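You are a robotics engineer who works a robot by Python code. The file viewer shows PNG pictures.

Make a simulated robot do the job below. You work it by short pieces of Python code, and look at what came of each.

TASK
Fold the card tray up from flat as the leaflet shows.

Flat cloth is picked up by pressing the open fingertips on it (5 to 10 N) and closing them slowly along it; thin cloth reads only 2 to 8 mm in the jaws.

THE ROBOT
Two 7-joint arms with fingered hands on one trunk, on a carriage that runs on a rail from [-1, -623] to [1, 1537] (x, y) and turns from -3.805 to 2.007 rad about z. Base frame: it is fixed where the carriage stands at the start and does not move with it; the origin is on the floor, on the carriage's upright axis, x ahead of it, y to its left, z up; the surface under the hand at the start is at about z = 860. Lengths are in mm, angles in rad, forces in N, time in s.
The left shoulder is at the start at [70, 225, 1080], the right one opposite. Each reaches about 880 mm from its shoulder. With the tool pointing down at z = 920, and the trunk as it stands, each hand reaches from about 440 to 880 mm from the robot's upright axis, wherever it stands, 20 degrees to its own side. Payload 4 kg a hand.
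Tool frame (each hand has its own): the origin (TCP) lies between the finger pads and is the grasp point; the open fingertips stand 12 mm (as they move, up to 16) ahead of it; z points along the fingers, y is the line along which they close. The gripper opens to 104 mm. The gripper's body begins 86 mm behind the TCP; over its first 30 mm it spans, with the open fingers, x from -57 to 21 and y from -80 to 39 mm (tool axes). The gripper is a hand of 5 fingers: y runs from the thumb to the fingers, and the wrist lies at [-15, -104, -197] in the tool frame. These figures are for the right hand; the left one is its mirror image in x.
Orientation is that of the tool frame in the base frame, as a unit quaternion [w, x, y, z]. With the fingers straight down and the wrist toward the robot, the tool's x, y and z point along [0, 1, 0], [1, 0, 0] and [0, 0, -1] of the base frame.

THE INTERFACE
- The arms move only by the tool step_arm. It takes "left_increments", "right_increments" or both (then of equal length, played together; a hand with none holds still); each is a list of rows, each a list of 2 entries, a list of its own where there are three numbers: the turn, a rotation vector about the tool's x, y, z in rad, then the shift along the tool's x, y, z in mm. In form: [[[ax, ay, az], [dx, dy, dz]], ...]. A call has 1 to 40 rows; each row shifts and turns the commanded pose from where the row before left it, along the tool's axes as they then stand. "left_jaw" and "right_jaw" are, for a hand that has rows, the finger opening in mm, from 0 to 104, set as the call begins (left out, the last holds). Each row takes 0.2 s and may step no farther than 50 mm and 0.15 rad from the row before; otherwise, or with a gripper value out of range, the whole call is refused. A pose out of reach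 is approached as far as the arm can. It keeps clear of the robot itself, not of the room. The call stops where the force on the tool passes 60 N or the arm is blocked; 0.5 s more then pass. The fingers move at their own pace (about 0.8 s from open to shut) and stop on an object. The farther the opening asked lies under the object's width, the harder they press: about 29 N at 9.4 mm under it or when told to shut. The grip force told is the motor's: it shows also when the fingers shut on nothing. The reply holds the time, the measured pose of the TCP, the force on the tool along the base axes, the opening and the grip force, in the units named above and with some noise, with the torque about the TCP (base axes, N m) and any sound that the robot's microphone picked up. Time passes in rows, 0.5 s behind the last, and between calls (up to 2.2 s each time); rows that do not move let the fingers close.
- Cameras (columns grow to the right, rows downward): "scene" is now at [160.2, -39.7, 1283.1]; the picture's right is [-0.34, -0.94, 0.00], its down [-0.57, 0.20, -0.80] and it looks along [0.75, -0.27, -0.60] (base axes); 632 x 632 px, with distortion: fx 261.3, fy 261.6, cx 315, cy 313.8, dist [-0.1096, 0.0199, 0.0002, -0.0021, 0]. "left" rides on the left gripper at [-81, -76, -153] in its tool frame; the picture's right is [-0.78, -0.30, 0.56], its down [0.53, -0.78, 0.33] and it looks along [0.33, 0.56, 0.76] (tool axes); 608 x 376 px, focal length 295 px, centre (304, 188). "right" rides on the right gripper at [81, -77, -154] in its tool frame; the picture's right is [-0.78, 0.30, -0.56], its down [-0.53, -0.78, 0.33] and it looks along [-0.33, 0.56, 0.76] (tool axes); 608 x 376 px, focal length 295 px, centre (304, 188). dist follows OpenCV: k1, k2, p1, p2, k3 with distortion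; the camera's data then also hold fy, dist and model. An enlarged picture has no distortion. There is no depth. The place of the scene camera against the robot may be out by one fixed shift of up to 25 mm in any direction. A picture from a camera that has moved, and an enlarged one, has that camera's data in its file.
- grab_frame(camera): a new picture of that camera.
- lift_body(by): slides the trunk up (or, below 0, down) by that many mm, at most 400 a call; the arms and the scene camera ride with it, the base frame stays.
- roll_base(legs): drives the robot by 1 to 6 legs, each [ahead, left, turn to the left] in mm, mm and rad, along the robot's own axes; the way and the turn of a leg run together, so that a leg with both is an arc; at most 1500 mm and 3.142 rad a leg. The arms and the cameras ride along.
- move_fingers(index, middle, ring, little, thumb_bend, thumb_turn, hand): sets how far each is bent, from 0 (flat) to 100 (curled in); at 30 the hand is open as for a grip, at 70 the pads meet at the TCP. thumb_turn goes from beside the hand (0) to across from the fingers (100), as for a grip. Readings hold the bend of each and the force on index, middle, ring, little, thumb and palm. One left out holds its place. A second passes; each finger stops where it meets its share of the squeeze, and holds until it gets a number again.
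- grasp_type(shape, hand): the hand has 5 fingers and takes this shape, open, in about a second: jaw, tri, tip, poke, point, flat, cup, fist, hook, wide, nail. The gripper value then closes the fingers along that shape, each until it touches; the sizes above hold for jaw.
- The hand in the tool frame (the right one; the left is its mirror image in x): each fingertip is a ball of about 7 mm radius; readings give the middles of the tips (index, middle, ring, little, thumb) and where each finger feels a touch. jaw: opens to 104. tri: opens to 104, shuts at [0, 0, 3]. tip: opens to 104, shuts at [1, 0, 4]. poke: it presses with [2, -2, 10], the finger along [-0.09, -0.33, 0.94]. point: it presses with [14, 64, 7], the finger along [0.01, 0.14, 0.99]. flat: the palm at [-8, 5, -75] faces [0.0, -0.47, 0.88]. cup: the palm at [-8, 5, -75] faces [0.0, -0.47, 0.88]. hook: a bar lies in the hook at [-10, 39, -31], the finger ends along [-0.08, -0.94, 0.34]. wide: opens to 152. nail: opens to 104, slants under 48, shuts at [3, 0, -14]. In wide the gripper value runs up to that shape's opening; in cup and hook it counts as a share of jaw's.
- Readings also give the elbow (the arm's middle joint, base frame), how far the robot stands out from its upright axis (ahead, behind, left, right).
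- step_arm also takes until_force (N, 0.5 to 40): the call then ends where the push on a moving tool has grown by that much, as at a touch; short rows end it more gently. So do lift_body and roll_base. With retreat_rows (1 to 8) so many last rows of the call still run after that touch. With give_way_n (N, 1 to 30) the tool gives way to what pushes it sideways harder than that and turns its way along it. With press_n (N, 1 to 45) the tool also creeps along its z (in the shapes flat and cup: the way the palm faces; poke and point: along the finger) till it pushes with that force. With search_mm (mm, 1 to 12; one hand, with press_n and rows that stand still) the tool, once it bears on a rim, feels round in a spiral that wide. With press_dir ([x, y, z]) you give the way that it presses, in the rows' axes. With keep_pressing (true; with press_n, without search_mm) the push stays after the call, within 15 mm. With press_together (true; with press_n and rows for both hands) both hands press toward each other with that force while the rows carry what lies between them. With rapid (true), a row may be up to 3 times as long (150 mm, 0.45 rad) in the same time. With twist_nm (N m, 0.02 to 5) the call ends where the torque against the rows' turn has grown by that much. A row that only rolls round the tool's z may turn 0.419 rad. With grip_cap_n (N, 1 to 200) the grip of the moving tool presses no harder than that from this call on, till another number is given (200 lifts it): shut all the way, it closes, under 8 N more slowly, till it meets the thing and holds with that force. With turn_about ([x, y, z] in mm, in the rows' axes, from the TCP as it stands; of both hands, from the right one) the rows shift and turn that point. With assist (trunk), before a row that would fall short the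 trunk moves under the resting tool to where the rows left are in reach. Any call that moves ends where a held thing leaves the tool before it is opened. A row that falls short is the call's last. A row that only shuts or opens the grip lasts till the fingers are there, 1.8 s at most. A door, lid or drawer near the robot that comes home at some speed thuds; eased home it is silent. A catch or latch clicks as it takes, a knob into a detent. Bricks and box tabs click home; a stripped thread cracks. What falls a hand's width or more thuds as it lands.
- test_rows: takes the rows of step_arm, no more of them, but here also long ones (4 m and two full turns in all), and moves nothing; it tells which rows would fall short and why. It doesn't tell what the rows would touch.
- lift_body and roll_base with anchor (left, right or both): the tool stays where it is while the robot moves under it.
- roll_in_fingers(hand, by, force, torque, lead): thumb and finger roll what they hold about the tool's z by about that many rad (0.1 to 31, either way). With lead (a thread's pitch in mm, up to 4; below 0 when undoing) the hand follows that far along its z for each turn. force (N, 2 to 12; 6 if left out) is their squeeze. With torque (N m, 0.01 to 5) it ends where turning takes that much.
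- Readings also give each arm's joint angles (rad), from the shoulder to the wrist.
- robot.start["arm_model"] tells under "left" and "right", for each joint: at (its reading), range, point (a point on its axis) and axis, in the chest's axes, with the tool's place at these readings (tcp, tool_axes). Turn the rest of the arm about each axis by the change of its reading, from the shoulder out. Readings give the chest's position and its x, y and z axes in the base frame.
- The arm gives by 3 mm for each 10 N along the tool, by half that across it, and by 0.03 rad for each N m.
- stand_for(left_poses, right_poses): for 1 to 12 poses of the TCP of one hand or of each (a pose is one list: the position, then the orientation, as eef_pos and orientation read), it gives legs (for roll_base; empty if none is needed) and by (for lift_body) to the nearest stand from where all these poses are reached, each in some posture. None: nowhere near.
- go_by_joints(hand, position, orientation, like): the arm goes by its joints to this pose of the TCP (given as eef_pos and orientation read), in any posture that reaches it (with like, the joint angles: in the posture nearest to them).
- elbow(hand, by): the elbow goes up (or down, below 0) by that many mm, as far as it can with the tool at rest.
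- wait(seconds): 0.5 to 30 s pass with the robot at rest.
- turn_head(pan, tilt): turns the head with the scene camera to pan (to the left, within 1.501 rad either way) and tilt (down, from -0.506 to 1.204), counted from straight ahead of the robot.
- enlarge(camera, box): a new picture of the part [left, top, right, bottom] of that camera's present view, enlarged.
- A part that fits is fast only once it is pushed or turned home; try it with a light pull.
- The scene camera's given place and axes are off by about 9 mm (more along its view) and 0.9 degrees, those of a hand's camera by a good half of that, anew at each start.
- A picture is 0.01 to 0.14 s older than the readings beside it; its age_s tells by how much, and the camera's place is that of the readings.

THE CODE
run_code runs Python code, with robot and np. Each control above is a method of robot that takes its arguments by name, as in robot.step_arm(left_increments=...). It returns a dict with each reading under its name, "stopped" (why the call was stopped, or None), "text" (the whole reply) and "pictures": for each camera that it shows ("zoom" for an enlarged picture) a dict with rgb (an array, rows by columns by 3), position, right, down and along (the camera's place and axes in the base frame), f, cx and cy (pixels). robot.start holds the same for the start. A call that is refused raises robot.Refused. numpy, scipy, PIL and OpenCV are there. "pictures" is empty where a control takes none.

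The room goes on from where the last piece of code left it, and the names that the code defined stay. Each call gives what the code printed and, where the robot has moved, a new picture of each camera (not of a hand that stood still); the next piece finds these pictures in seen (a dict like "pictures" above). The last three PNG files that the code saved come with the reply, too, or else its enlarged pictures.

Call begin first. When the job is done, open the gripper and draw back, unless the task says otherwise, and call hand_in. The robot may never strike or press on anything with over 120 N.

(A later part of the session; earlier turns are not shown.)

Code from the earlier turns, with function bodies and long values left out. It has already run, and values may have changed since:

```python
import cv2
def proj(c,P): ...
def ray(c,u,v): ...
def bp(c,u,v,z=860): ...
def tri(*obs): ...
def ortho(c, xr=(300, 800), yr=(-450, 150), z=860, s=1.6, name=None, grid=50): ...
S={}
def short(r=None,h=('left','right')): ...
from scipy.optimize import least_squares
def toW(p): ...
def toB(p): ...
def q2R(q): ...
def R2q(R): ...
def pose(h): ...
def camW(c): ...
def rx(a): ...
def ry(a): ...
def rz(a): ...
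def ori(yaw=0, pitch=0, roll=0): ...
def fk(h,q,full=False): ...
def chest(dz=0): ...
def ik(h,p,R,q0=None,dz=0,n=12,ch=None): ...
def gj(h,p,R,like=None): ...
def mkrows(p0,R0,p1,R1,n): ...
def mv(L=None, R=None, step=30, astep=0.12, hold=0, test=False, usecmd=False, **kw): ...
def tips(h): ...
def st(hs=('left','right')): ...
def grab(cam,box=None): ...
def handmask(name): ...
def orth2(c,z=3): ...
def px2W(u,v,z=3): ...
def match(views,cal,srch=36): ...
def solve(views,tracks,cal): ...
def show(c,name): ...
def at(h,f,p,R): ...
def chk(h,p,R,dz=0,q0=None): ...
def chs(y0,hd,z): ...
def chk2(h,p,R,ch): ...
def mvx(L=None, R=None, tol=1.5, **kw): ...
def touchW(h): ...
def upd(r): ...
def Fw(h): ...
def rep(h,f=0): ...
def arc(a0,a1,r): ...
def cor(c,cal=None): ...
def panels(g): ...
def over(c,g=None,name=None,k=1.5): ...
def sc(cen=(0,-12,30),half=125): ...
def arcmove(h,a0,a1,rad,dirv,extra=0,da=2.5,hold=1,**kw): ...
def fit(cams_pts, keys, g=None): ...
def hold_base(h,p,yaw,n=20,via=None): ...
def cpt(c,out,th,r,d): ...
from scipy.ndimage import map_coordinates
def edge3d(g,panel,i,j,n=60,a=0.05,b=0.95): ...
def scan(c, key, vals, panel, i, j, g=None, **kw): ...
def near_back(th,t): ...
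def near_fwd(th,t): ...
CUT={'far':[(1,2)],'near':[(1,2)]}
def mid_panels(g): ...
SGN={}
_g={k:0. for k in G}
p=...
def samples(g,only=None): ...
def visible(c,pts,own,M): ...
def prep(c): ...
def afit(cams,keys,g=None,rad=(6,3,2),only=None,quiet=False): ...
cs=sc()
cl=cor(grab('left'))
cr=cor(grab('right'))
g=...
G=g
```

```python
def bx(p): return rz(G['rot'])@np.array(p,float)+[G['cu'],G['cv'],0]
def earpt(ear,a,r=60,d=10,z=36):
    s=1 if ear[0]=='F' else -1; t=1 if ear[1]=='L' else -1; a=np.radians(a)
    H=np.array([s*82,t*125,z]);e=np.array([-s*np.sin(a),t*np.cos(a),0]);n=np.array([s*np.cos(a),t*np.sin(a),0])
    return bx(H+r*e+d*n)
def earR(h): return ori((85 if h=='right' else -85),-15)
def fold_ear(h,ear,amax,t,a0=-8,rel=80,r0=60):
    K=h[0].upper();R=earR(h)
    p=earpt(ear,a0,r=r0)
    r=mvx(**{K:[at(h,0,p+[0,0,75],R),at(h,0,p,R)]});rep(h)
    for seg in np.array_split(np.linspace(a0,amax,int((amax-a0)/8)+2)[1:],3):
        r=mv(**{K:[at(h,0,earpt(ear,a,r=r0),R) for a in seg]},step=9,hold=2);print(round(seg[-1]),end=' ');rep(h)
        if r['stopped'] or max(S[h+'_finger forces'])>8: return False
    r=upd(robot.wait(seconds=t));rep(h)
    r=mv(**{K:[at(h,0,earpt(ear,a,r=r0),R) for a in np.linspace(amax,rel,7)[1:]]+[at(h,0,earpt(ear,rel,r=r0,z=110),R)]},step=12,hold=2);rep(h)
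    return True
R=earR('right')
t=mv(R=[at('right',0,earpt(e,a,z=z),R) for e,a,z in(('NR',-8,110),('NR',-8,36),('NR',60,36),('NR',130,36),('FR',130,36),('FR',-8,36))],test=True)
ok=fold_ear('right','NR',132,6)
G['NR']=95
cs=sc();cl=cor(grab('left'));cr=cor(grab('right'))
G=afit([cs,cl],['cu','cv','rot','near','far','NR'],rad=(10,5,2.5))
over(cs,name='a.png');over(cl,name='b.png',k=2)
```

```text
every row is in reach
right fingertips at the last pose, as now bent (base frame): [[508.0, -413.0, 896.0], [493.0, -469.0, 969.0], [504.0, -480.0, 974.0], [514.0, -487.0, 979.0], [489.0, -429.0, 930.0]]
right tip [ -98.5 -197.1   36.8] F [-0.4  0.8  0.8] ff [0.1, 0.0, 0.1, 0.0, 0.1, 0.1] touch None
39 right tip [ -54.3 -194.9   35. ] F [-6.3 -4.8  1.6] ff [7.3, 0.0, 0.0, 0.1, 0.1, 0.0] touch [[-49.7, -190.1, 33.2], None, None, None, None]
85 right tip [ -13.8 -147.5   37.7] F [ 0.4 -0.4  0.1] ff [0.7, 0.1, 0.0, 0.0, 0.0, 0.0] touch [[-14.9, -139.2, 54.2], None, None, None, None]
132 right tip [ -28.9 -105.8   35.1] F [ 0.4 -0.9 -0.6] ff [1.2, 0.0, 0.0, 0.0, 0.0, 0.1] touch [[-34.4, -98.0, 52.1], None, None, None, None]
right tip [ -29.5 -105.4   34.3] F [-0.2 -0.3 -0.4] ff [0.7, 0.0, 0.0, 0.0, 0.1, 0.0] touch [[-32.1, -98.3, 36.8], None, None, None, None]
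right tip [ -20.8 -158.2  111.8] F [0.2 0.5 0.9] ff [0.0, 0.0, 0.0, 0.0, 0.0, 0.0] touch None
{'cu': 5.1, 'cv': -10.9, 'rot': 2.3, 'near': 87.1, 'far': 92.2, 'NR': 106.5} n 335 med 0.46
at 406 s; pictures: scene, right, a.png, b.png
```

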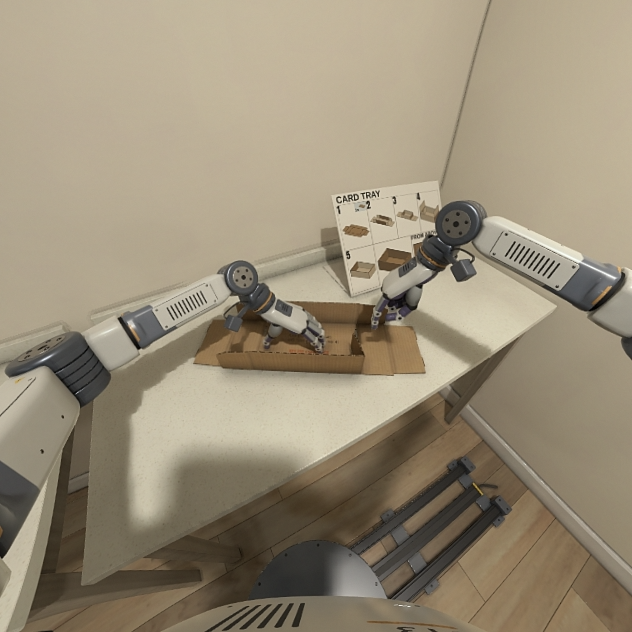

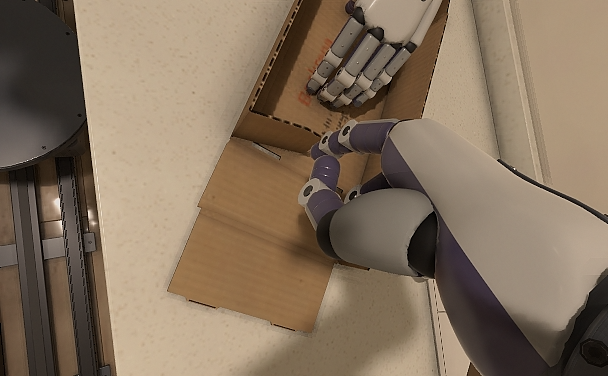

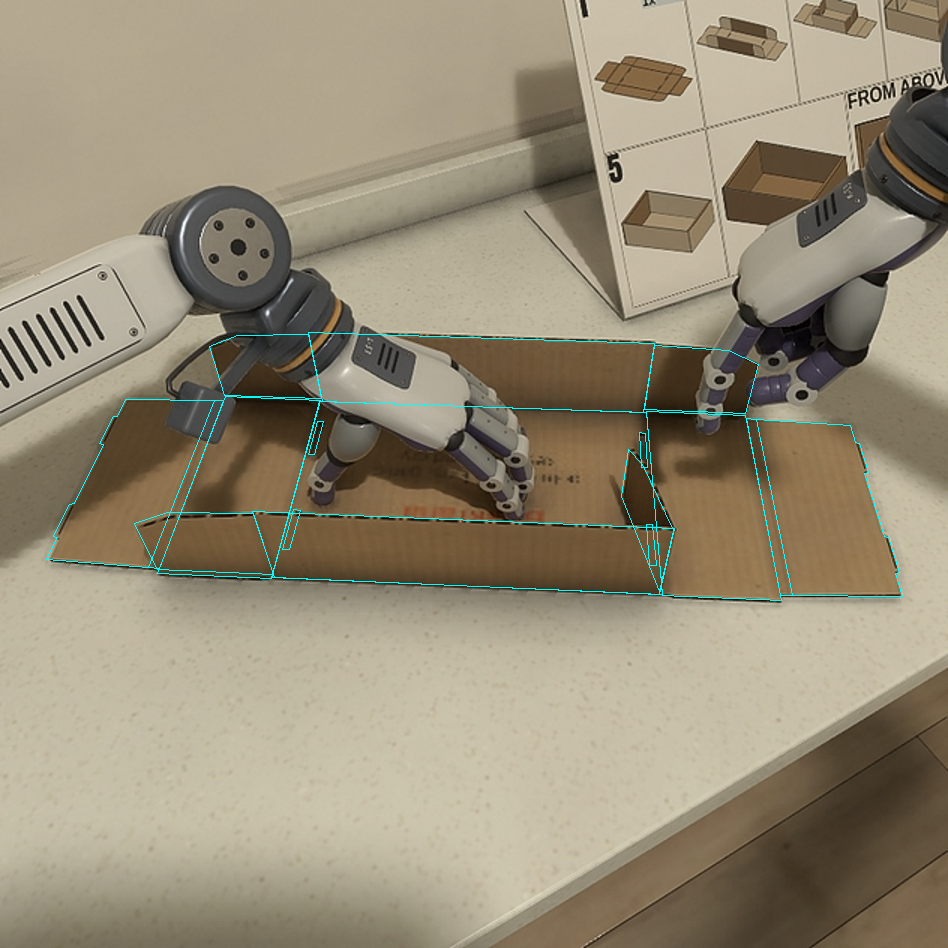

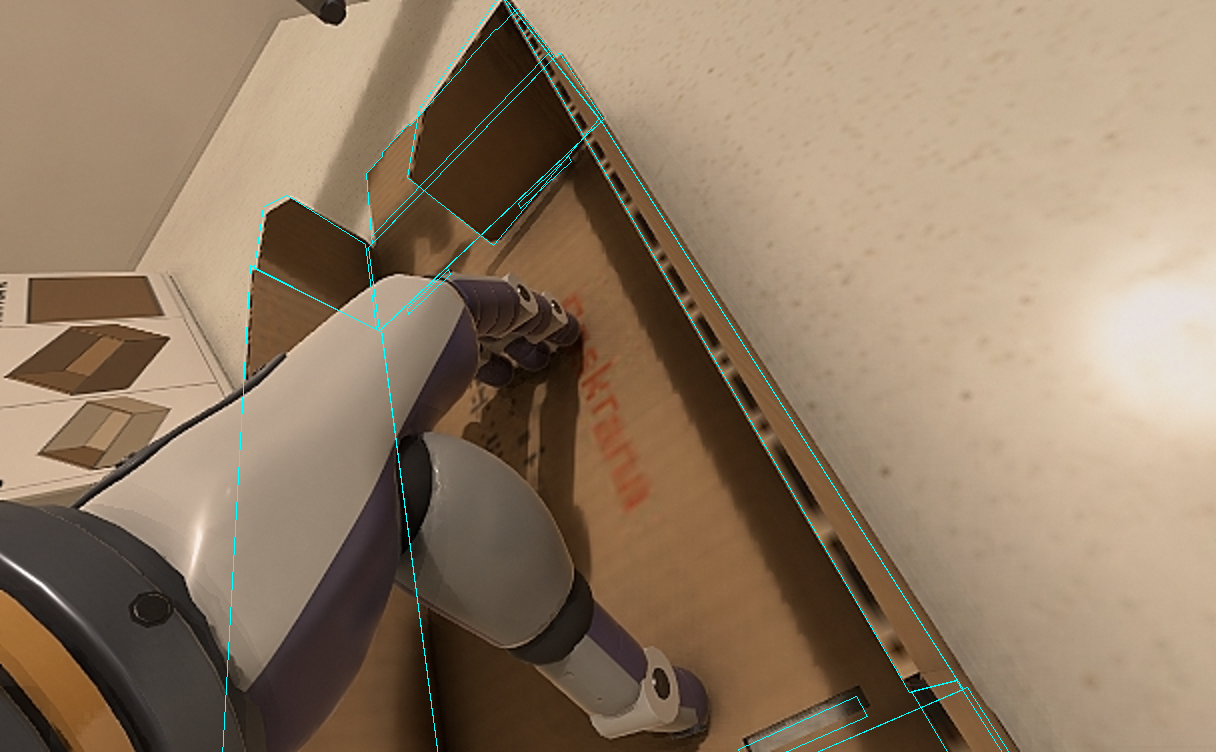

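```python
def zear(a): return float(np.interp(a,[45,90],[18,38]))
def fold_ear(h,ear,amax,t,a0=-8,rel=80,r0=60):
    K=h[0].upper();R=earR(h)
    p=earpt(ear,a0,r=r0,z=zear(a0))
    r=mvx(**{K:[at(h,0,p+[0,0,95],R),at(h,0,p,R)]});rep(h)
    for seg in np.array_split(np.linspace(a0,amax,int((amax-a0)/8)+2)[1:],4):
        r=mv(**{K:[at(h,0,earpt(ear,a,r=r0,z=zear(a)),R) for a in seg]},step=11,hold=2);print(round(seg[-1]),end=' ');rep(h)
        if r['stopped'] or max(S[h+'_finger forces'])>8: return False
    r=upd(robot.wait(seconds=t));rep(h)
    r=mv(**{K:[at(h,0,earpt(ear,a,r=r0,z=38),R) for a in np.linspace(amax,rel,7)[1:]]+[at(h,0,earpt(ear,rel,r=r0,z=110),R)]},step=12,hold=2);rep(h)
    return True
r=mv(L=(None,None),hold=5,press_n=20,keep_pressing=True)
ok=fold_ear('right','FR',121,6)
G['FR']=95
cs=sc();cl=cor(grab('left'));cr=cor(grab('right'))
G=afit([cs,cl],['cu','cv','rot','near','far','NR','FR'],rad=(10,5,2.5))
over(cs,name='a.png');over(cl,name='b.png',k=2)
```

```text
right tip [ 113.  -190.6   18. ] F [ 0.4 -0.8  0.1] ff [0.0, 0.0, 0.0, 0.1, 0.0, 0.0] touch None
30 right tip [  78.8 -192.3   18.3] F [ 5.3 -2.2 -0.6] ff [6.2, 0.0, 0.0, 0.0, 0.1, 0.0] touch [[72.6, -187.8, 34.3], None, None, None, None]
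60 right tip [  41.2 -169.5   23. ] F [-0.3 -1.2 -0.1] ff [0.8, 0.0, 0.0, 0.1, 0.0, 0.1] touch [[37.7, -161.2, 40.4], None, None, None, None]
91 right tip [  31.1 -144.9   41.4] F [ 0.4 -0.7  0.6] ff [1.2, 0.0, 0.0, 0.1, 0.0, 0.1] touch [[30.9, -135.7, 57.6], None, None, None, None]
121 right tip [  32.7 -111.7   36.3] F [-0.7 -0.8  0.8] ff [0.8, 0.0, 0.0, 0.1, 0.0, 0.1] touch [[37.5, -102.4, 53.7], None, None, None, None]
right tip [  33.8 -114.1   35.7] F [-1.2 -1.1 -0.3] ff [0.6, 0.0, 0.1, 0.0, 0.0, 0.0] touch [[37.3, -104.4, 62.1], None, None, None, None]
right tip [  38.  -152.3  109.5] F [-0.1  0.  -0.2] ff [0.0, 0.0, 0.0, 0.1, 0.0, 0.1] touch None
{'cu': 3.9, 'cv': -11.3, 'rot': 1.8, 'near': 87.1, 'far': 94.3, 'NR': 106.5, 'FR': 96.5} n 346 med 0.44
at 427 s; pictures: scene, right, a.png, b.png
```

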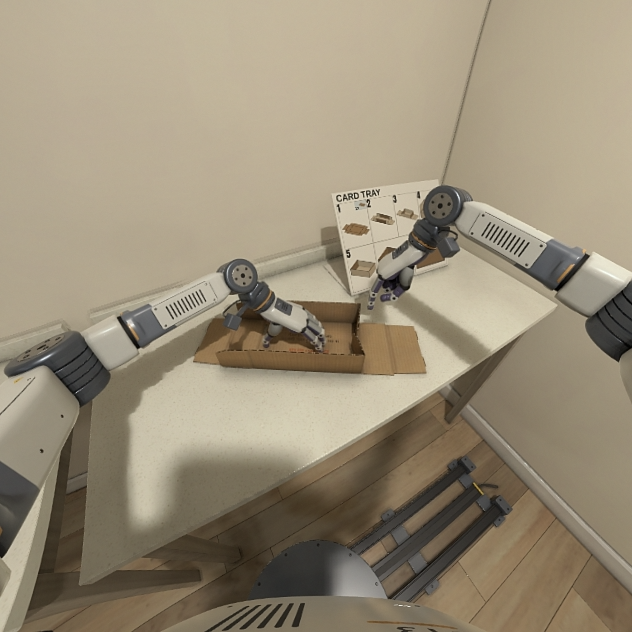

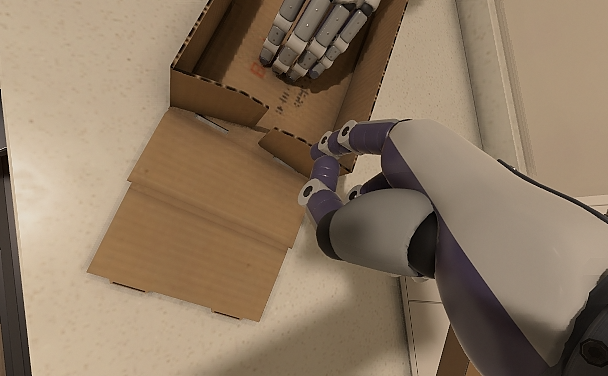

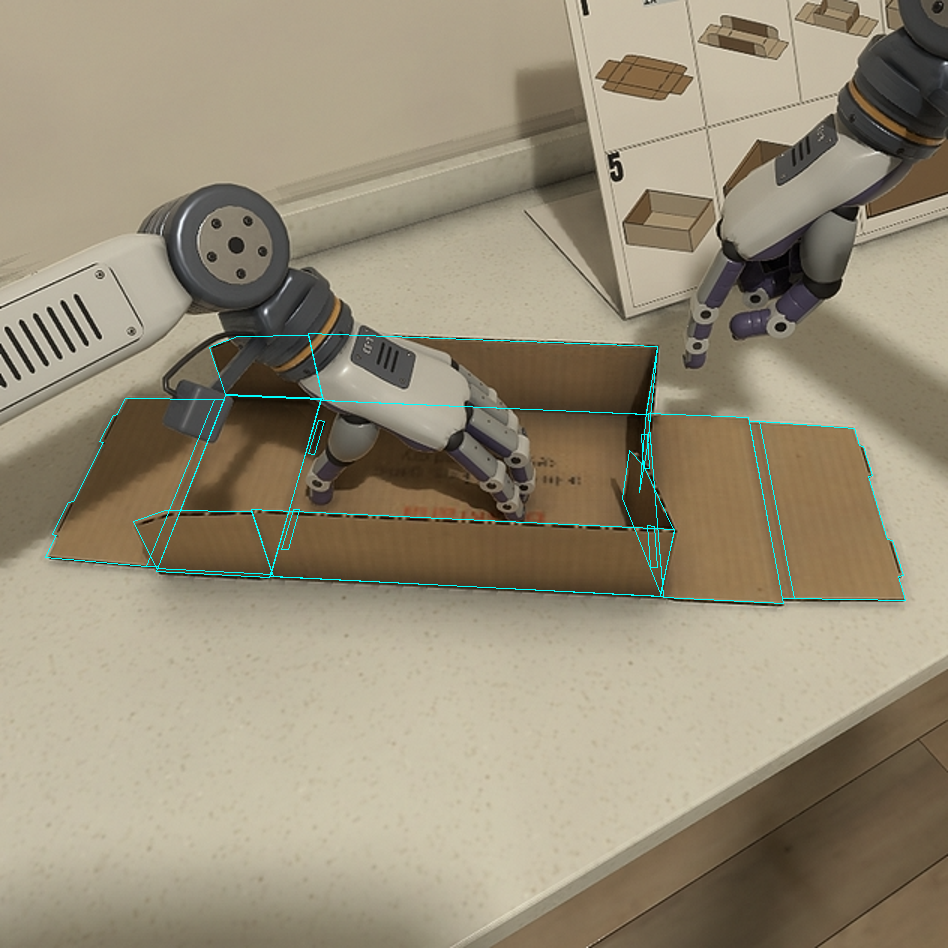

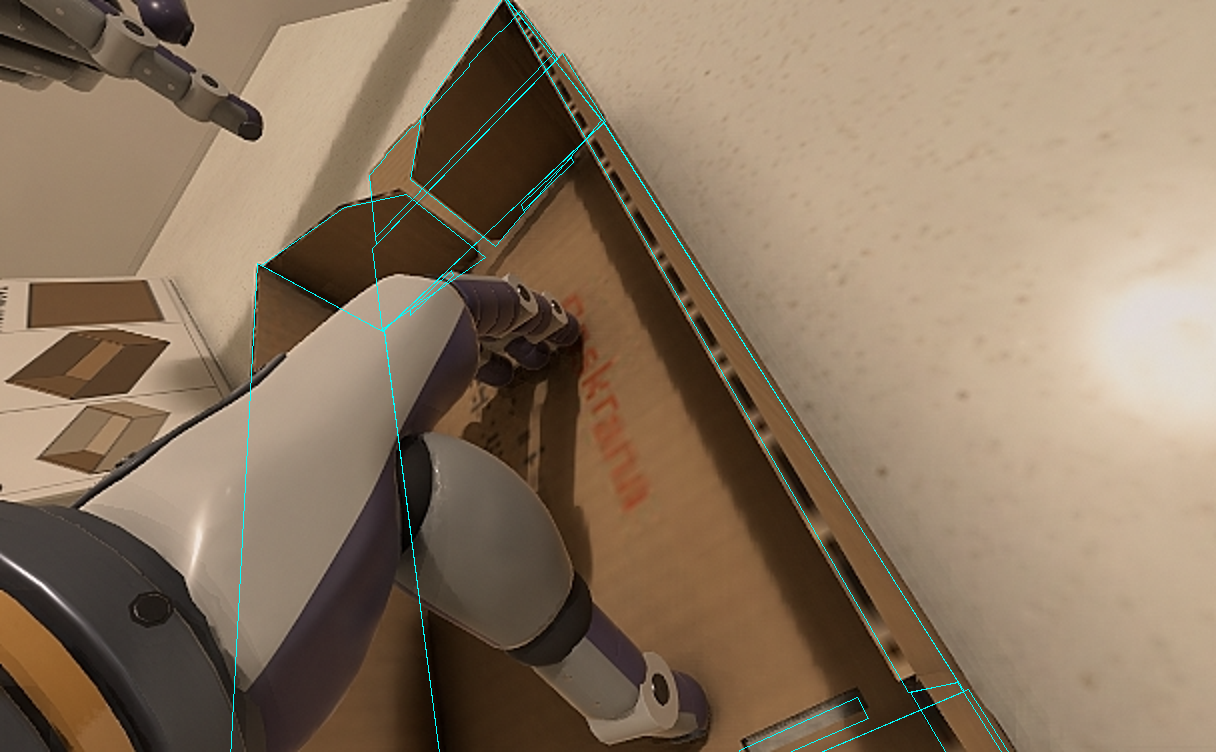

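```python
def ease_ear(h,ear,a0,a1,t):
    K=h[0].upper();R=earR(h);f=lambda a,z=48:at(h,0,earpt(ear,a,r=60,d=-9,z=z),R)
    r=mvx(**{K:[f(a0+10,110),f(a0+10)]});rep(h)
    r=mv(**{K:[f(a) for a in np.linspace(a0+10,a1,6)[1:]]},step=8,hold=2);rep(h)
    r=upd(robot.wait(seconds=t));rep(h)
    r=mv(**{K:[f(a) for a in np.linspace(a1,a0+6,4)[1:]]+[f(a0+6,115)]},step=10,hold=2);rep(h)
ease_ear('right','NR',106,83,3)
G['NR']=97
cs=sc();cl=cor(grab('left'));cr=cor(grab('right'))
G=afit([cs,cl],['cu','cv','rot','near','far','NR','FR'],rad=(10,5,2.5))
over(cl,name='b.png',k=2)
```

```text
right tip [ -25.4 -102.5   47.4] F [ 0.2  1.1 -0.6] ff [0.1, 0.1, 0.1, 0.0, 0.0, 0.0] touch None
right tip [ -12.2 -135.6   49. ] F [-0.5  0.   0.5] ff [0.2, 0.1, 0.0, 0.0, 0.0, 0.0] touch None
right tip [ -12.4 -135.5   48.5] F [ 0.7 -0.7 -0.7] ff [0.1, 0.0, 0.0, 0.0, 0.0, 0.0] touch None
right tip [ -23.  -106.4  115. ] F [ 0.1 -0.8  0.1] ff [0.1, 0.1, 0.1, 0.1, 0.0, 0.0] touch None
{'cu': 4.1, 'cv': -11.3, 'rot': 1.8, 'near': 87.1, 'far': 94.3, 'NR': 97.0, 'FR': 96.6} n 351 med 0.48
at 438 s; pictures: scene, right, b.png
```

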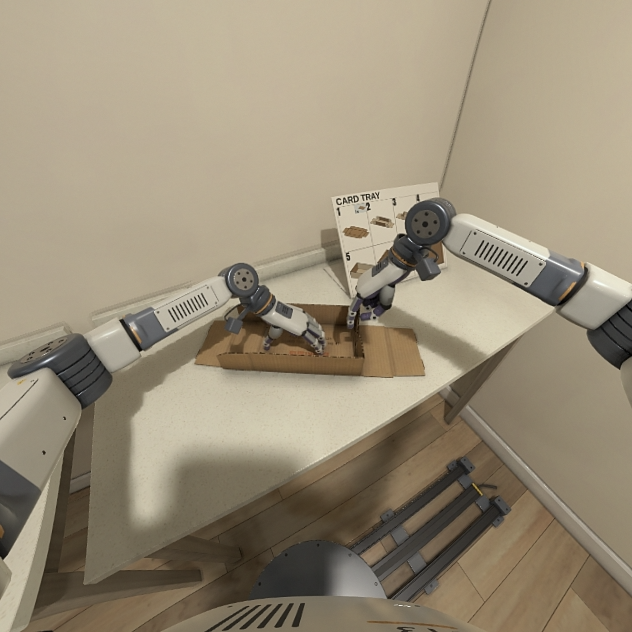

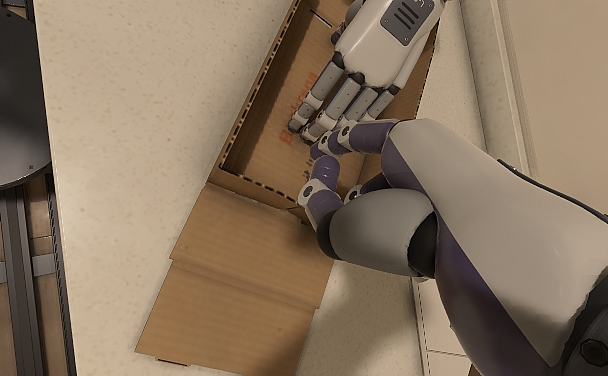

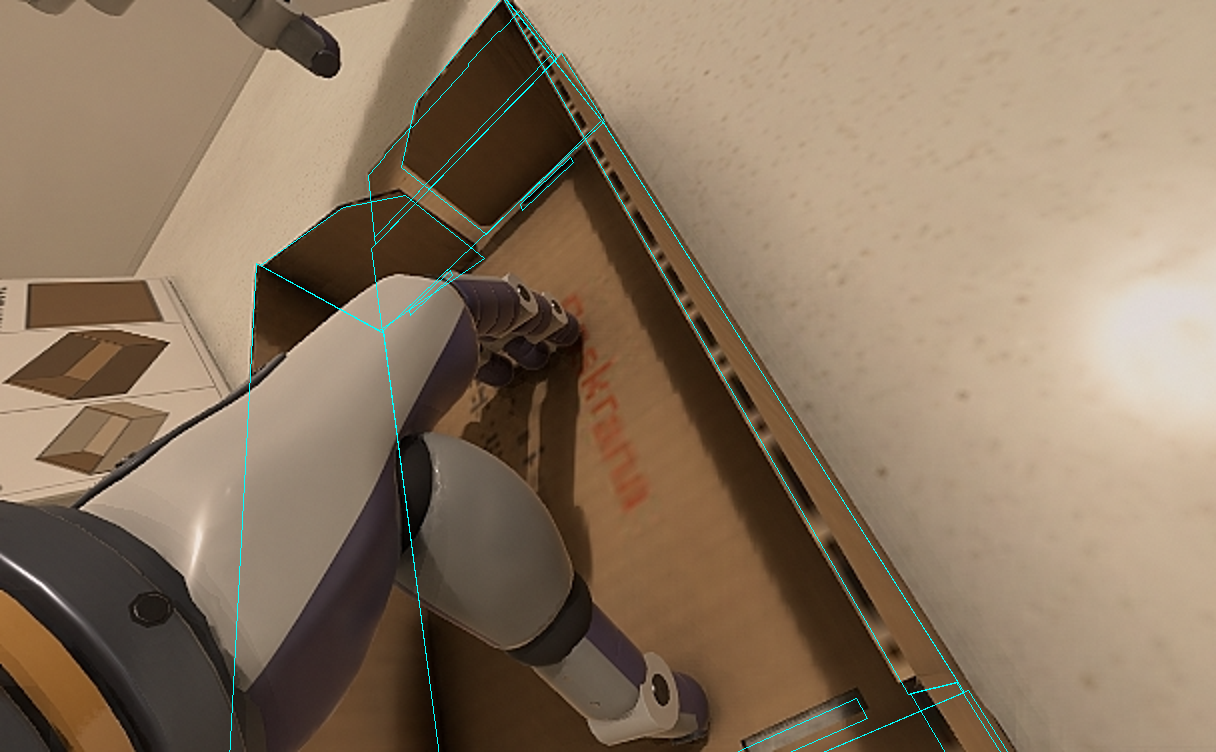

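```python
r=mv(R=([-20,-240,160],ori(85)))
p,_=pose('left');r=mv(L=[(p+[0,0,20],None),(p+[0,0,110],None)],step=15)
r=mvx(L=([-30,240,150],ori(-80,-10)))
r=upd(robot.grasp_type(shape='point',hand='left'))
r=upd(robot.grasp_type(shape='wide',hand='right'));r=mv(R=(None,None),hold=8,right_jaw=120);print(S['right_fingertips'],S['left_fingertips'])
cs=sc();G=afit([cs],['cu','cv','rot'],rad=(6,3,2))
r=mvx(R=[(bx([-15,-30,120]),ori(90+G['rot'],1)),(bx([-15,-30,18]),None)]);print(tips('right'))
r=mv(R=(None,None),hold=8,press_n=20,keep_pressing=True);rep('right')
R=earR('left')
t=mv(L=[at('left',0,earpt(e,a,z=z),R) for e,a,z in(('NL',-8,110),('NL',-8,18),('NL',60,26),('NL',125,36),('FL',125,36),('FL',-8,110),('FL',-8,18))],test=True)
```

```text
[[6.3, 67.0, -2.2], [-11.0, 66.7, -0.1], [-27.6, 67.0, -3.6], [-42.2, 64.9, -25.0], [-0.3, -67.3, -2.6]] [[-14.3, 62.9, -0.1], [8.7, -7.0, -57.6], [24.8, -9.9, -63.3], [36.7, -10.2, -66.4], [-18.6, 30.9, -26.7]]
{'cu': 4.3, 'cv': -11.1, 'rot': 1.9} n 262 med 0.39
[[ -18.49   23.46   21.66]
 [  -1.19   23.78   19.57]
 [  15.39   24.58   23.09]
 [  30.05   22.56   44.46]
 [  -7.15 -111.13   20.21]]
right tip [-17.4  23.4  11.1] F [-1.1 -4.  21. ] ff [0.1, 10.4, 0.0, 0.1, 10.9, 0.0] touch [None, [-3.6, 27.2, 2.5], None, None, [-8.2, -117.0, 1.9]]
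left hand would fall short: row 20, 23 (row 20: the arm is stretched; short by 8.0 mm and 0.0 rad; no clear posture reaches the last pose from here; it does with the tool turned by [0.157, -0.489, -0.087] rad about the base axes; with assist the robot looks for a place from which the rows are in reach)
left fingertips at the last pose, as now bent (base frame): [[713.0, -103.0, 877.0], [759.0, -68.0, 951.0], [774.0, -74.0, 957.0], [784.0, -81.0, 959.0], [721.0, -80.0, 911.0]]
at 456 s; pictures: scene, right, left, 388_zoom.png
```

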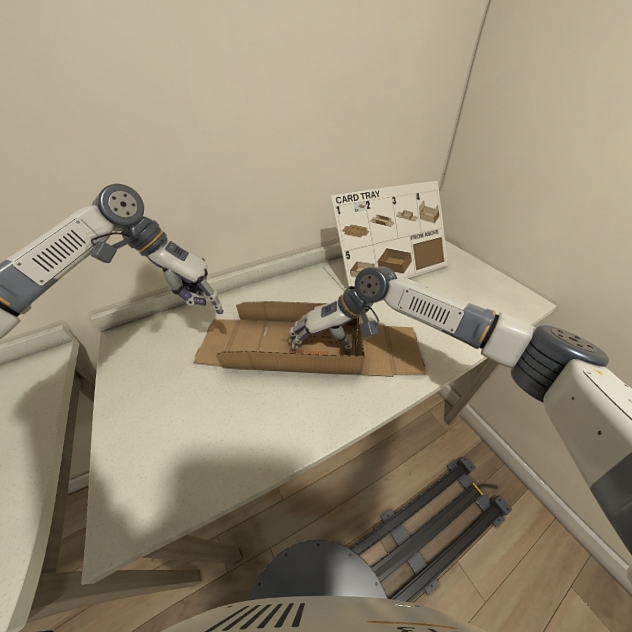

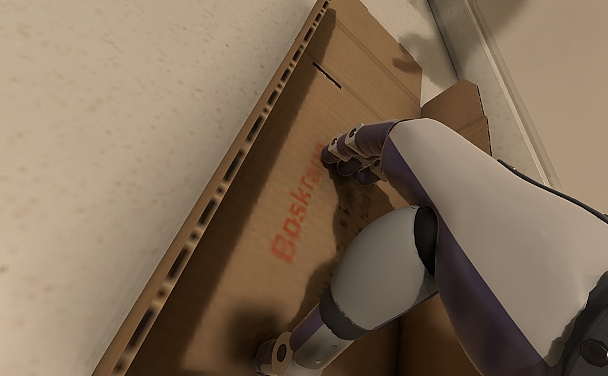

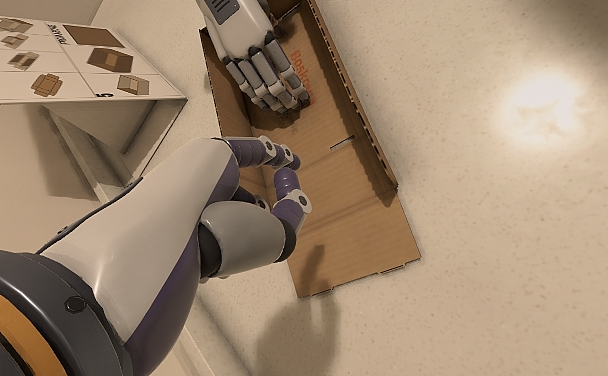

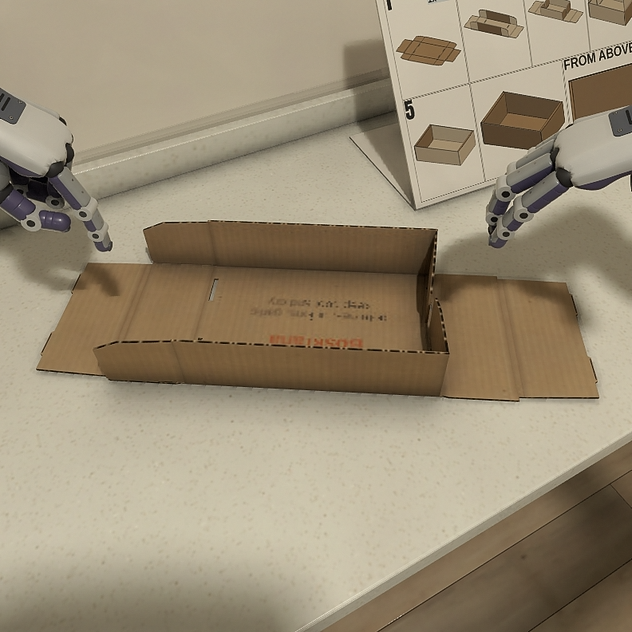

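```python
ok=fold_ear('left','NL',121,6)
G['NL']=96
cs=sc();cr=cor(grab('right'))
G=afit([cs],['cu','cv','rot','near','far','NL'],rad=(10,5,2.5))
over(cs,name='a.png')
def earR(h): return ori(-70,-13)
R=earR('left')
t=mv(L=[at('left',0,earpt(e,a,z=z,r=63),R) for e,a,z in(('FL',-8,110),('FL',-8,18),('FL',60,26),('FL',125,36))],test=True)
```

```text
left tip [-101.3  167.7   17.7] F [-0.8  0.2 -0.3] ff [0.0, 0.0, 0.0, 0.1, 0.0, 0.0] touch None
30 left tip [-60.5 171.3  17.9] F [-1.2  0.7  0. ] ff [0.9, 0.0, 0.1, 0.0, 0.0, 0.0] touch [[-52.2, 166.3, 59.6], None, None, None, None]
60 left tip [-36.1 148.2  25.2] F [-0.4  1.4 -0.6] ff [1.0, 0.0, 0.1, 0.1, 0.0, 0.0] touch [[-32.5, 141.6, 28.4], None, None, None, None]
91 left tip [-22.8 125.5  38.1] F [-1.3  0.8  0.5] ff [0.7, 0.1, 0.0, 0.0, 0.0, 0.0] touch [[-21.4, 114.4, 54.5], None, None, None, None]
121 left tip [-25.7  88.7  39.2] F [0.1 0.8 0.1] ff [0.9, 0.1, 0.0, 0.0, 0.0, 0.0] touch [[-28.6, 80.3, 57.1], None, None, None, None]
left tip [-25.5  88.6  39.4] F [-0.6  1.2  0.4] ff [0.5, 0.0, 0.0, 0.1, 0.0, 0.1] touch [[-29.2, 80.1, 56.6], None, None, None, None]
left tip [-23.4 133.9 109.1] F [0.6 0.9 0.2] ff [0.0, 0.0, 0.1, 0.0, 0.0, 0.0] touch None
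{'cu': 4.3, 'cv': -11.8, 'rot': 1.9, 'near': 89.7, 'far': 94.5, 'NL': 95.8} n 228 med 0.35
every row is in reach
left fingertips at the last pose, as now bent (base frame): [[599.0, -134.0, 895.0], [635.0, -88.0, 967.0], [651.0, -90.0, 973.0], [662.0, -94.0, 975.0], [601.0, -110.0, 928.0]]
at 475 s; pictures: scene, left, a.png
```

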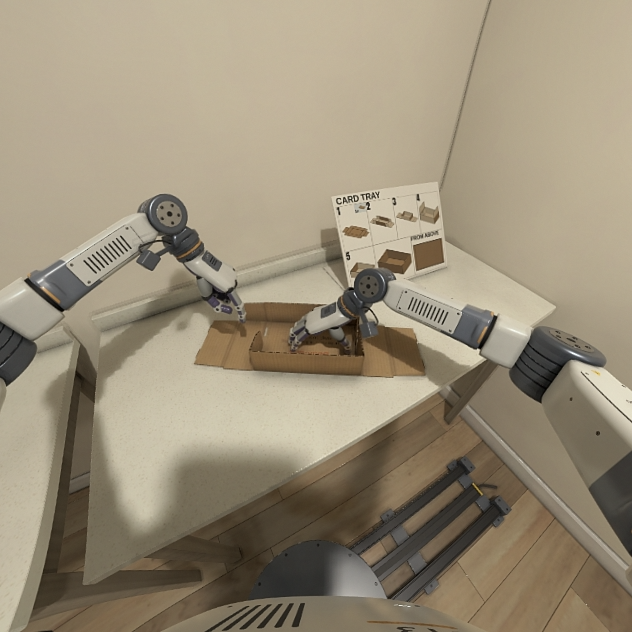

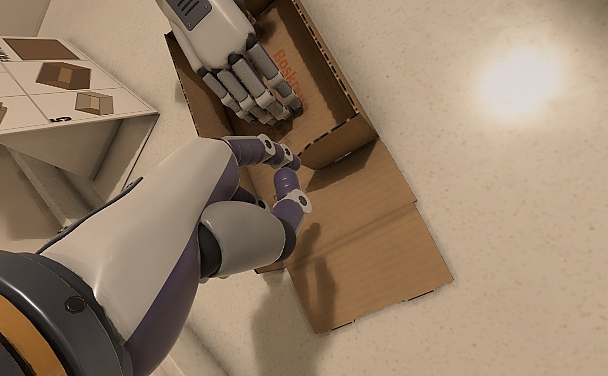

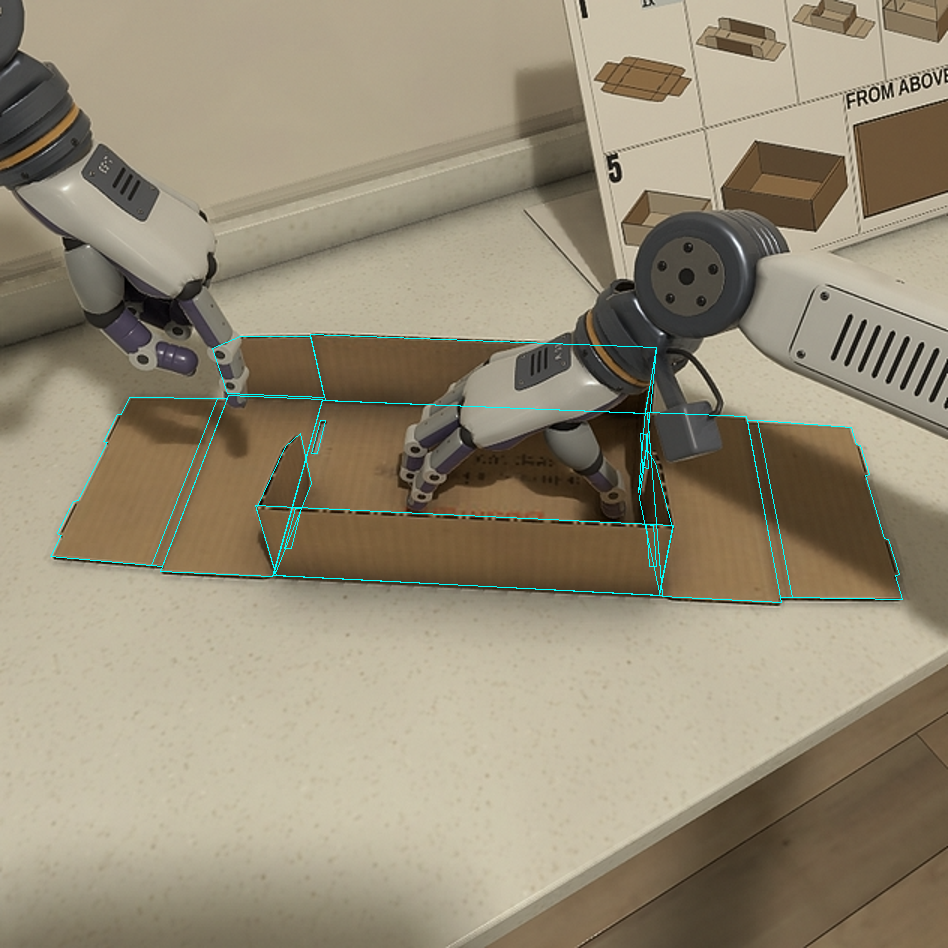

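```python
p,_=pose('left');r=mv(L=(p+[0,15,15],None))
ok=fold_ear('left','FL',121,6,r0=63)
G['FL']=96
r=mvx(L=([-20,290,130],ori(-80,0)))
cs=sc();cl=cor(grab('left'));cr=cor(grab('right'))
G=afit([cs],['cu','cv','rot','near','far','NL','FL'],rad=(10,5,2.5))
g=afit([cl],['cu','cv','rot','near','far','NL','FL'],rad=(10,5,2.5))
over(cs,name='a.png');over(cl,name='b.png',k=2)
```

```text
left tip [ 98.4 177.2  17. ] F [-0.6 -1.3 -0.9] ff [0.0, 0.0, 0.0, 0.0, 0.0, 0.0] touch None
30 left tip [ 57.2 175.2  17.5] F [ 0.9  0.  -0.4] ff [1.0, 0.1, 0.0, 0.1, 0.0, 0.0] touch [[51.7, 170.7, 34.9], None, None, None, None]
60 left tip [ 30.6 156.2  26. ] F [-0.1  1.2  0.3] ff [0.9, 0.0, 0.0, 0.0, 0.0, 0.0] touch [[27.5, 148.0, 42.4], None, None, None, None]
91 left tip [ 18.6 122.1  37. ] F [ 0.2  0.9 -0.7] ff [0.7, 0.0, 0.1, 0.1, 0.0, 0.0] touch [[21.0, 112.8, 53.0], None, None, None, None]
121 left tip [23.  89.2 39.2] F [-1.1  0.9 -0.1] ff [0.7, 0.0, 0.0, 0.0, 0.1, 0.0] touch [[28.8, 81.7, 56.5], None, None, None, None]
left tip [23.3 91.3 38.5] F [0.  2.1 0.2] ff [0.5, 0.1, 0.0, 0.0, 0.0, 0.0] touch [[28.2, 83.3, 55.9], None, None, None, None]
left tip [ 21.  133.1 108.4] F [ 0.6 -0.2  0.2] ff [0.0, 0.0, 0.0, 0.1, 0.0, 0.0] touch None
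{'cu': 4.4, 'cv': -11.7, 'rot': 1.9, 'near': 89.6, 'far': 94.3, 'NL': 97.8, 'FL': 96.1} n 238 med 0.43
{'cu': 2.4, 'cv': -12.7, 'rot': 1.8, 'near': 92.9, 'far': 93.6, 'NL': 94.8, 'FL': 94.9} n 145 med 0.19
at 497 s; pictures: scene, left, a.png, b.png
```

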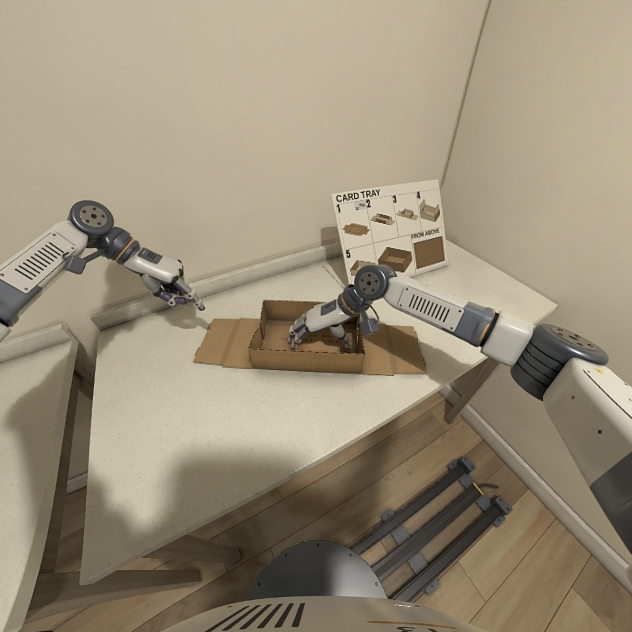

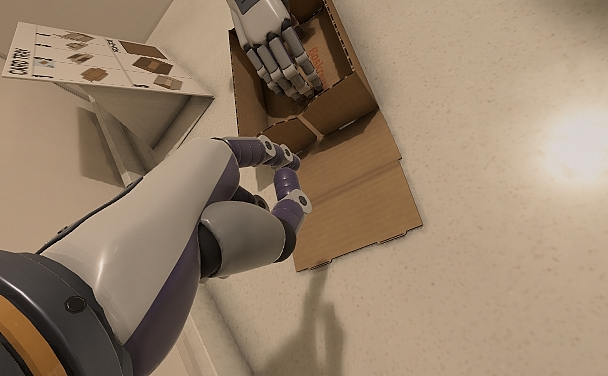

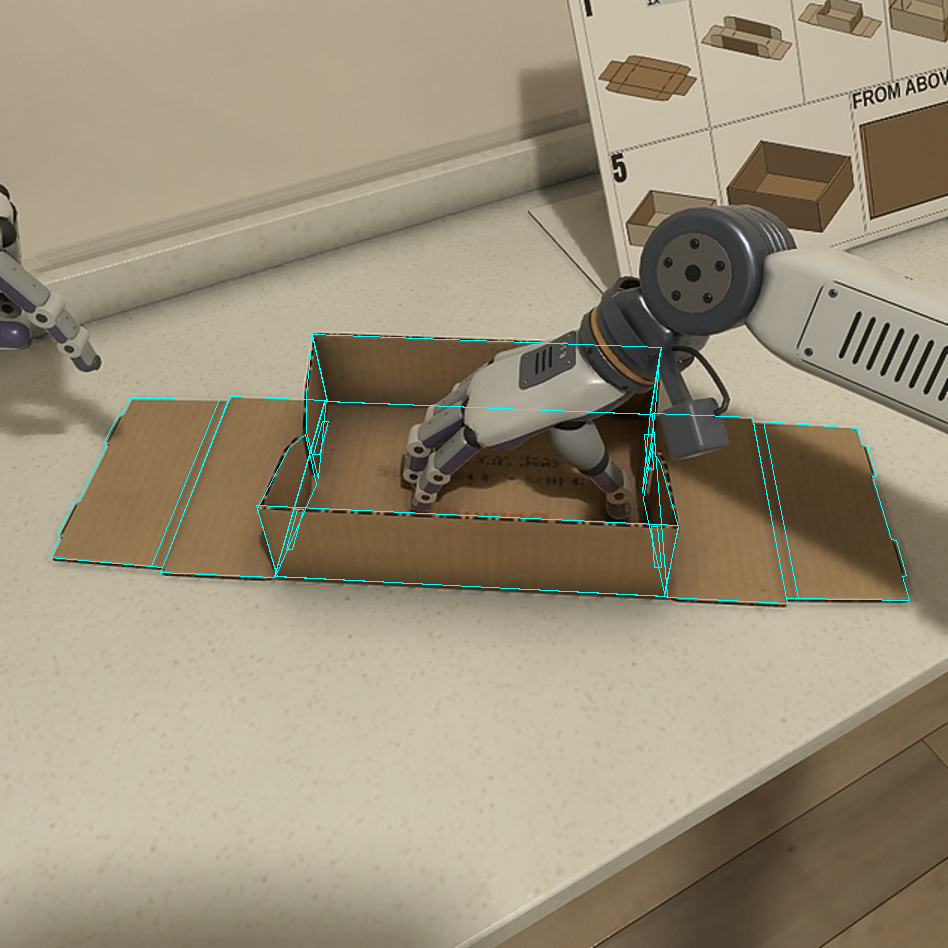

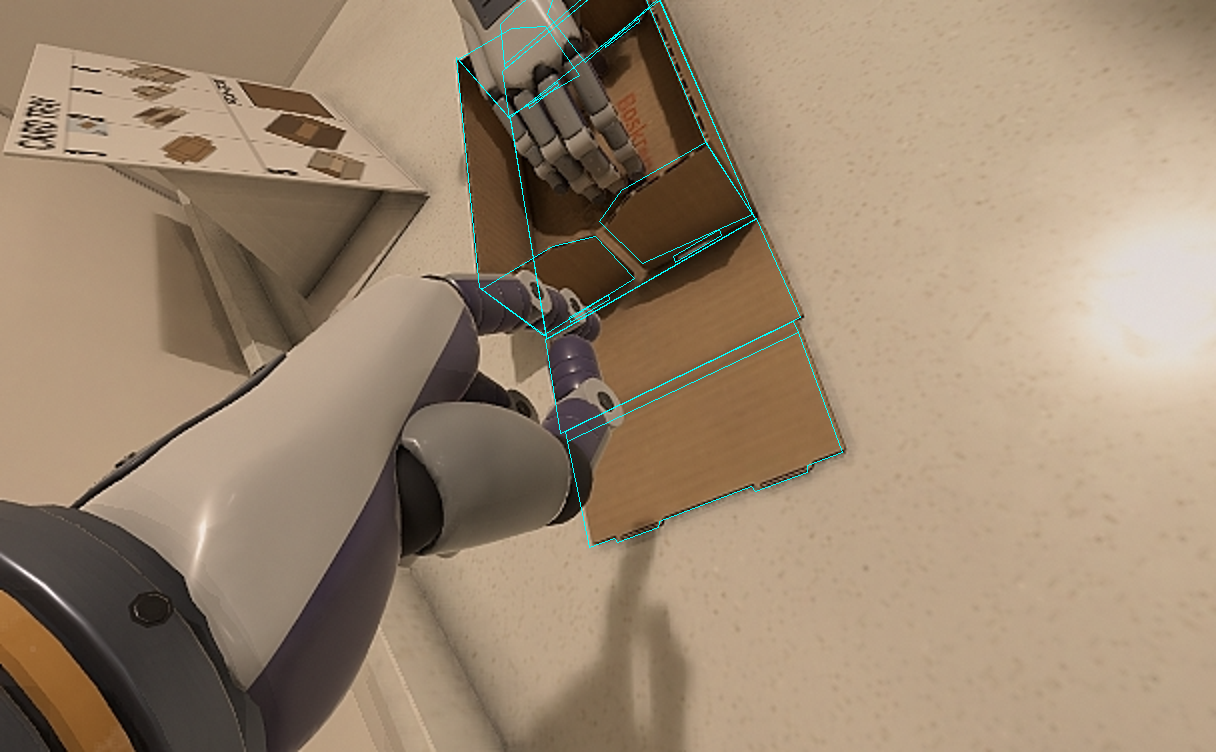

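```python
def inw(h): return rz(G['rot'])@np.array([0,-1. if h=='left' else 1.,0])
def endR(h,pit=0): return ori((-90 if h=='left' else 90)+G['rot'],pit)
def ep(h,y,z,x=0): return bx([x,y if h=='left' else -y,z])
def nail_ready(h):
    K=h[0].upper()
    r=upd(robot.grasp_type(shape='nail',hand=h));r=mv(**{K:(None,None)},hold=10,**{h+'_jaw':30})
    r=upd(robot.move_fingers(hand=h,index=95));r=upd(robot.wait(seconds=0.5));print(S[h+'_fingertips'],S[h+'_bend'])
def nail_on(h,F=8):
    K=h[0].upper();R=endR(h,-3)
    w=[at(h,4,ep(h,296,80),R),at(h,4,ep(h,296,13),R)]
    t=mv(**{K:w},test=True)
    if 'short' in t['text']: return False
    r=mvx(**{K:w});st(h)
    r=mv(**{K:(None,None)},hold=7,press_n=2.5);rep(h,4)
    for i in range(12):
        p,Q=pose(h)
        r=mv(**{K:(p+inw(h)*(4 if i==0 else 2.5),None)},step=1.5,hold=2,press_n=2.5);rep(h,4)
        y=abs((rz(-G['rot'])@(tips(h)[4]-bx([0,0,0])))[1])
        if -Fw(h)@inw(h)>F or y<278: break
    return y>=278
nail_ready('left');ok=nail_on('left',7.5);print(ok)
```

```text
[[-4.9, -11.8, -49.4], [9.1, -4.3, -47.2], [24.8, -6.8, -55.2], [37.1, -7.7, -60.8], [-1.4, -23.4, -14.7]] [95.0, 93.0, 95.0, 96.0, 50.0, 100.0]
every row is in reach
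left fingertips at the last pose, as now bent (base frame): [[675.0, 37.0, 906.0], [682.0, 23.0, 903.0], [697.0, 16.0, 912.0], [708.0, 11.0, 918.0], [684.0, 46.0, 873.0]]
left p [-3.2, 260.8, -1.6] y [0.03, -1.0, -0.05] z [-0.01, 0.05, -1.0] F [0.4, 0.7, 0.3] ff [0.0, 0.1, 0.0, 0.0, 0.0, 0.0] open 20.7 q [1.17, 0.74, -1.2, 1.01, 1.87, -1.42, -1.48]
left tip [ -5.6 283.8   7.9] F [0.8 1.6 3.3] ff [0.0, 0.1, 0.0, 0.0, 2.9, 0.0] touch [None, None, None, None, [-4.8, 283.3, 0.7]]
left tip [ -5.  279.1   7.7] F [1.  1.5 2.7] ff [0.1, 0.0, 0.0, 0.0, 2.5, 0.1] touch [None, None, None, None, [-4.2, 278.1, -0.5]]
left tip [ -4.3 277.3   7.3] F [-0.4  1.2  2.2] ff [0.1, 0.0, 0.0, 0.0, 2.5, 0.1] touch [None, None, None, None, [-3.3, 276.0, 0.2]]
left tip [ -4.4 274.5   7.5] F [-1.   0.2  3.1] ff [0.0, 0.0, 0.1, 0.0, 2.0, 0.0] touch [None, None, None, None, [-3.6, 272.7, 0.3]]
left tip [ -4.6 273.2   7.7] F [-0.5  0.7  2.5] ff [0.1, 0.0, 0.0, 0.0, 3.7, 0.0] touch [None, None, None, None, [-3.5, 271.4, 1.7]]
left tip [ -3.5 274.3   7.5] F [-0.5  5.1  4.4] ff [0.1, 0.0, 0.0, 0.0, 6.9, 0.1] touch [None, None, None, None, [-1.6, 269.1, 1.5]]
left tip [ -4.9 273.2   7. ] F [-0.4  5.3  3.5] ff [0.0, 0.0, 0.0, 0.0, 6.9, 0.0] touch [None, None, None, None, [-1.8, 267.2, 0.6]]
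left tip [ -4.2 272.9   8.1] F [-0.7  7.3  3.7] ff [0.0, 0.0, 0.0, 0.0, 9.5, 0.1] touch [None, None, None, None, [-1.5, 268.0, 1.7]]
left tip [ -6.1 271.7   8.3] F [ 1.1 10.4  4.6] ff [0.1, 0.0, 0.1, 0.1, 12.8, 0.1] touch [None, None, None, None, [-3.6, 267.8, 1.0]]
True
at 516 s; pictures: scene, left
```

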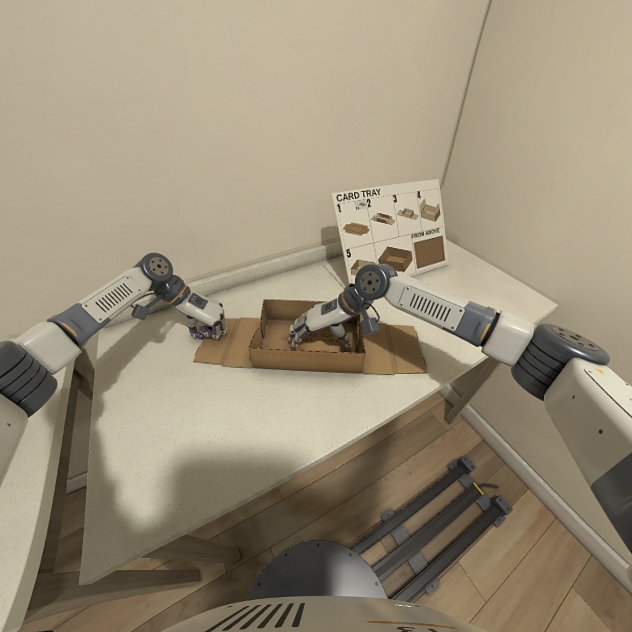

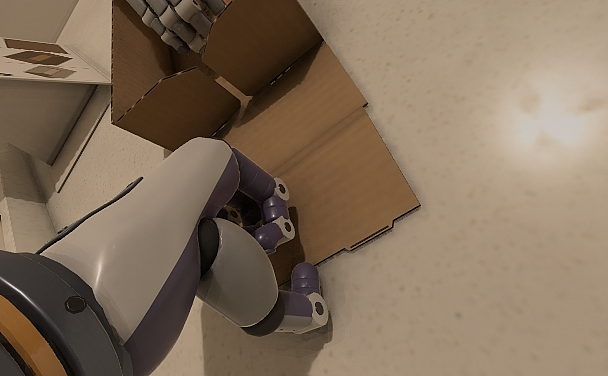

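```python
def lift_flap(h,segs=((0,16),(16,32),(32,46),(46,58))):
    for a0,a1 in segs:
        r=arcmove(h,a0,a1,74,-inw(h),extra=0.7);print(a1,end=' ');rep(h,4)
        if S[h+'_finger forces'][4]<1.0 or r['stopped']: return False
    return True
ok=lift_flap('left')
G.update(L1=30,L2=30)
cs=sc((0,120,30),70);over(cs,name='a.png')
```

```text
16 left tip [ -4.8 268.7  25.3] F [ 1.  11.   1.5] ff [0.0, 0.0, 0.1, 0.1, 11.2, 0.0] touch [None, None, None, None, [-2.0, 264.3, 17.0]]
32 left tip [ -4.3 260.7  47.6] F [ 0.8 12.4  5.3] ff [0.1, 0.0, 0.1, 0.1, 13.6, 0.0] touch [None, None, None, None, [-0.8, 257.3, 39.9]]
46 left tip [ -4.7 246.9  65.5] F [-1.2 10.5  8.2] ff [0.0, 0.0, 0.0, 0.0, 13.5, 0.0] touch [None, None, None, None, [0.1, 240.8, 57.0]]
58 left tip [ -4.  228.1  77. ] F [-0.4  6.2  6.9] ff [0.0, 0.0, 0.1, 0.0, 9.1, 0.0] touch [None, None, None, None, [0.7, 222.1, 68.7]]
at 523 s; pictures: scene, left, a.png
```

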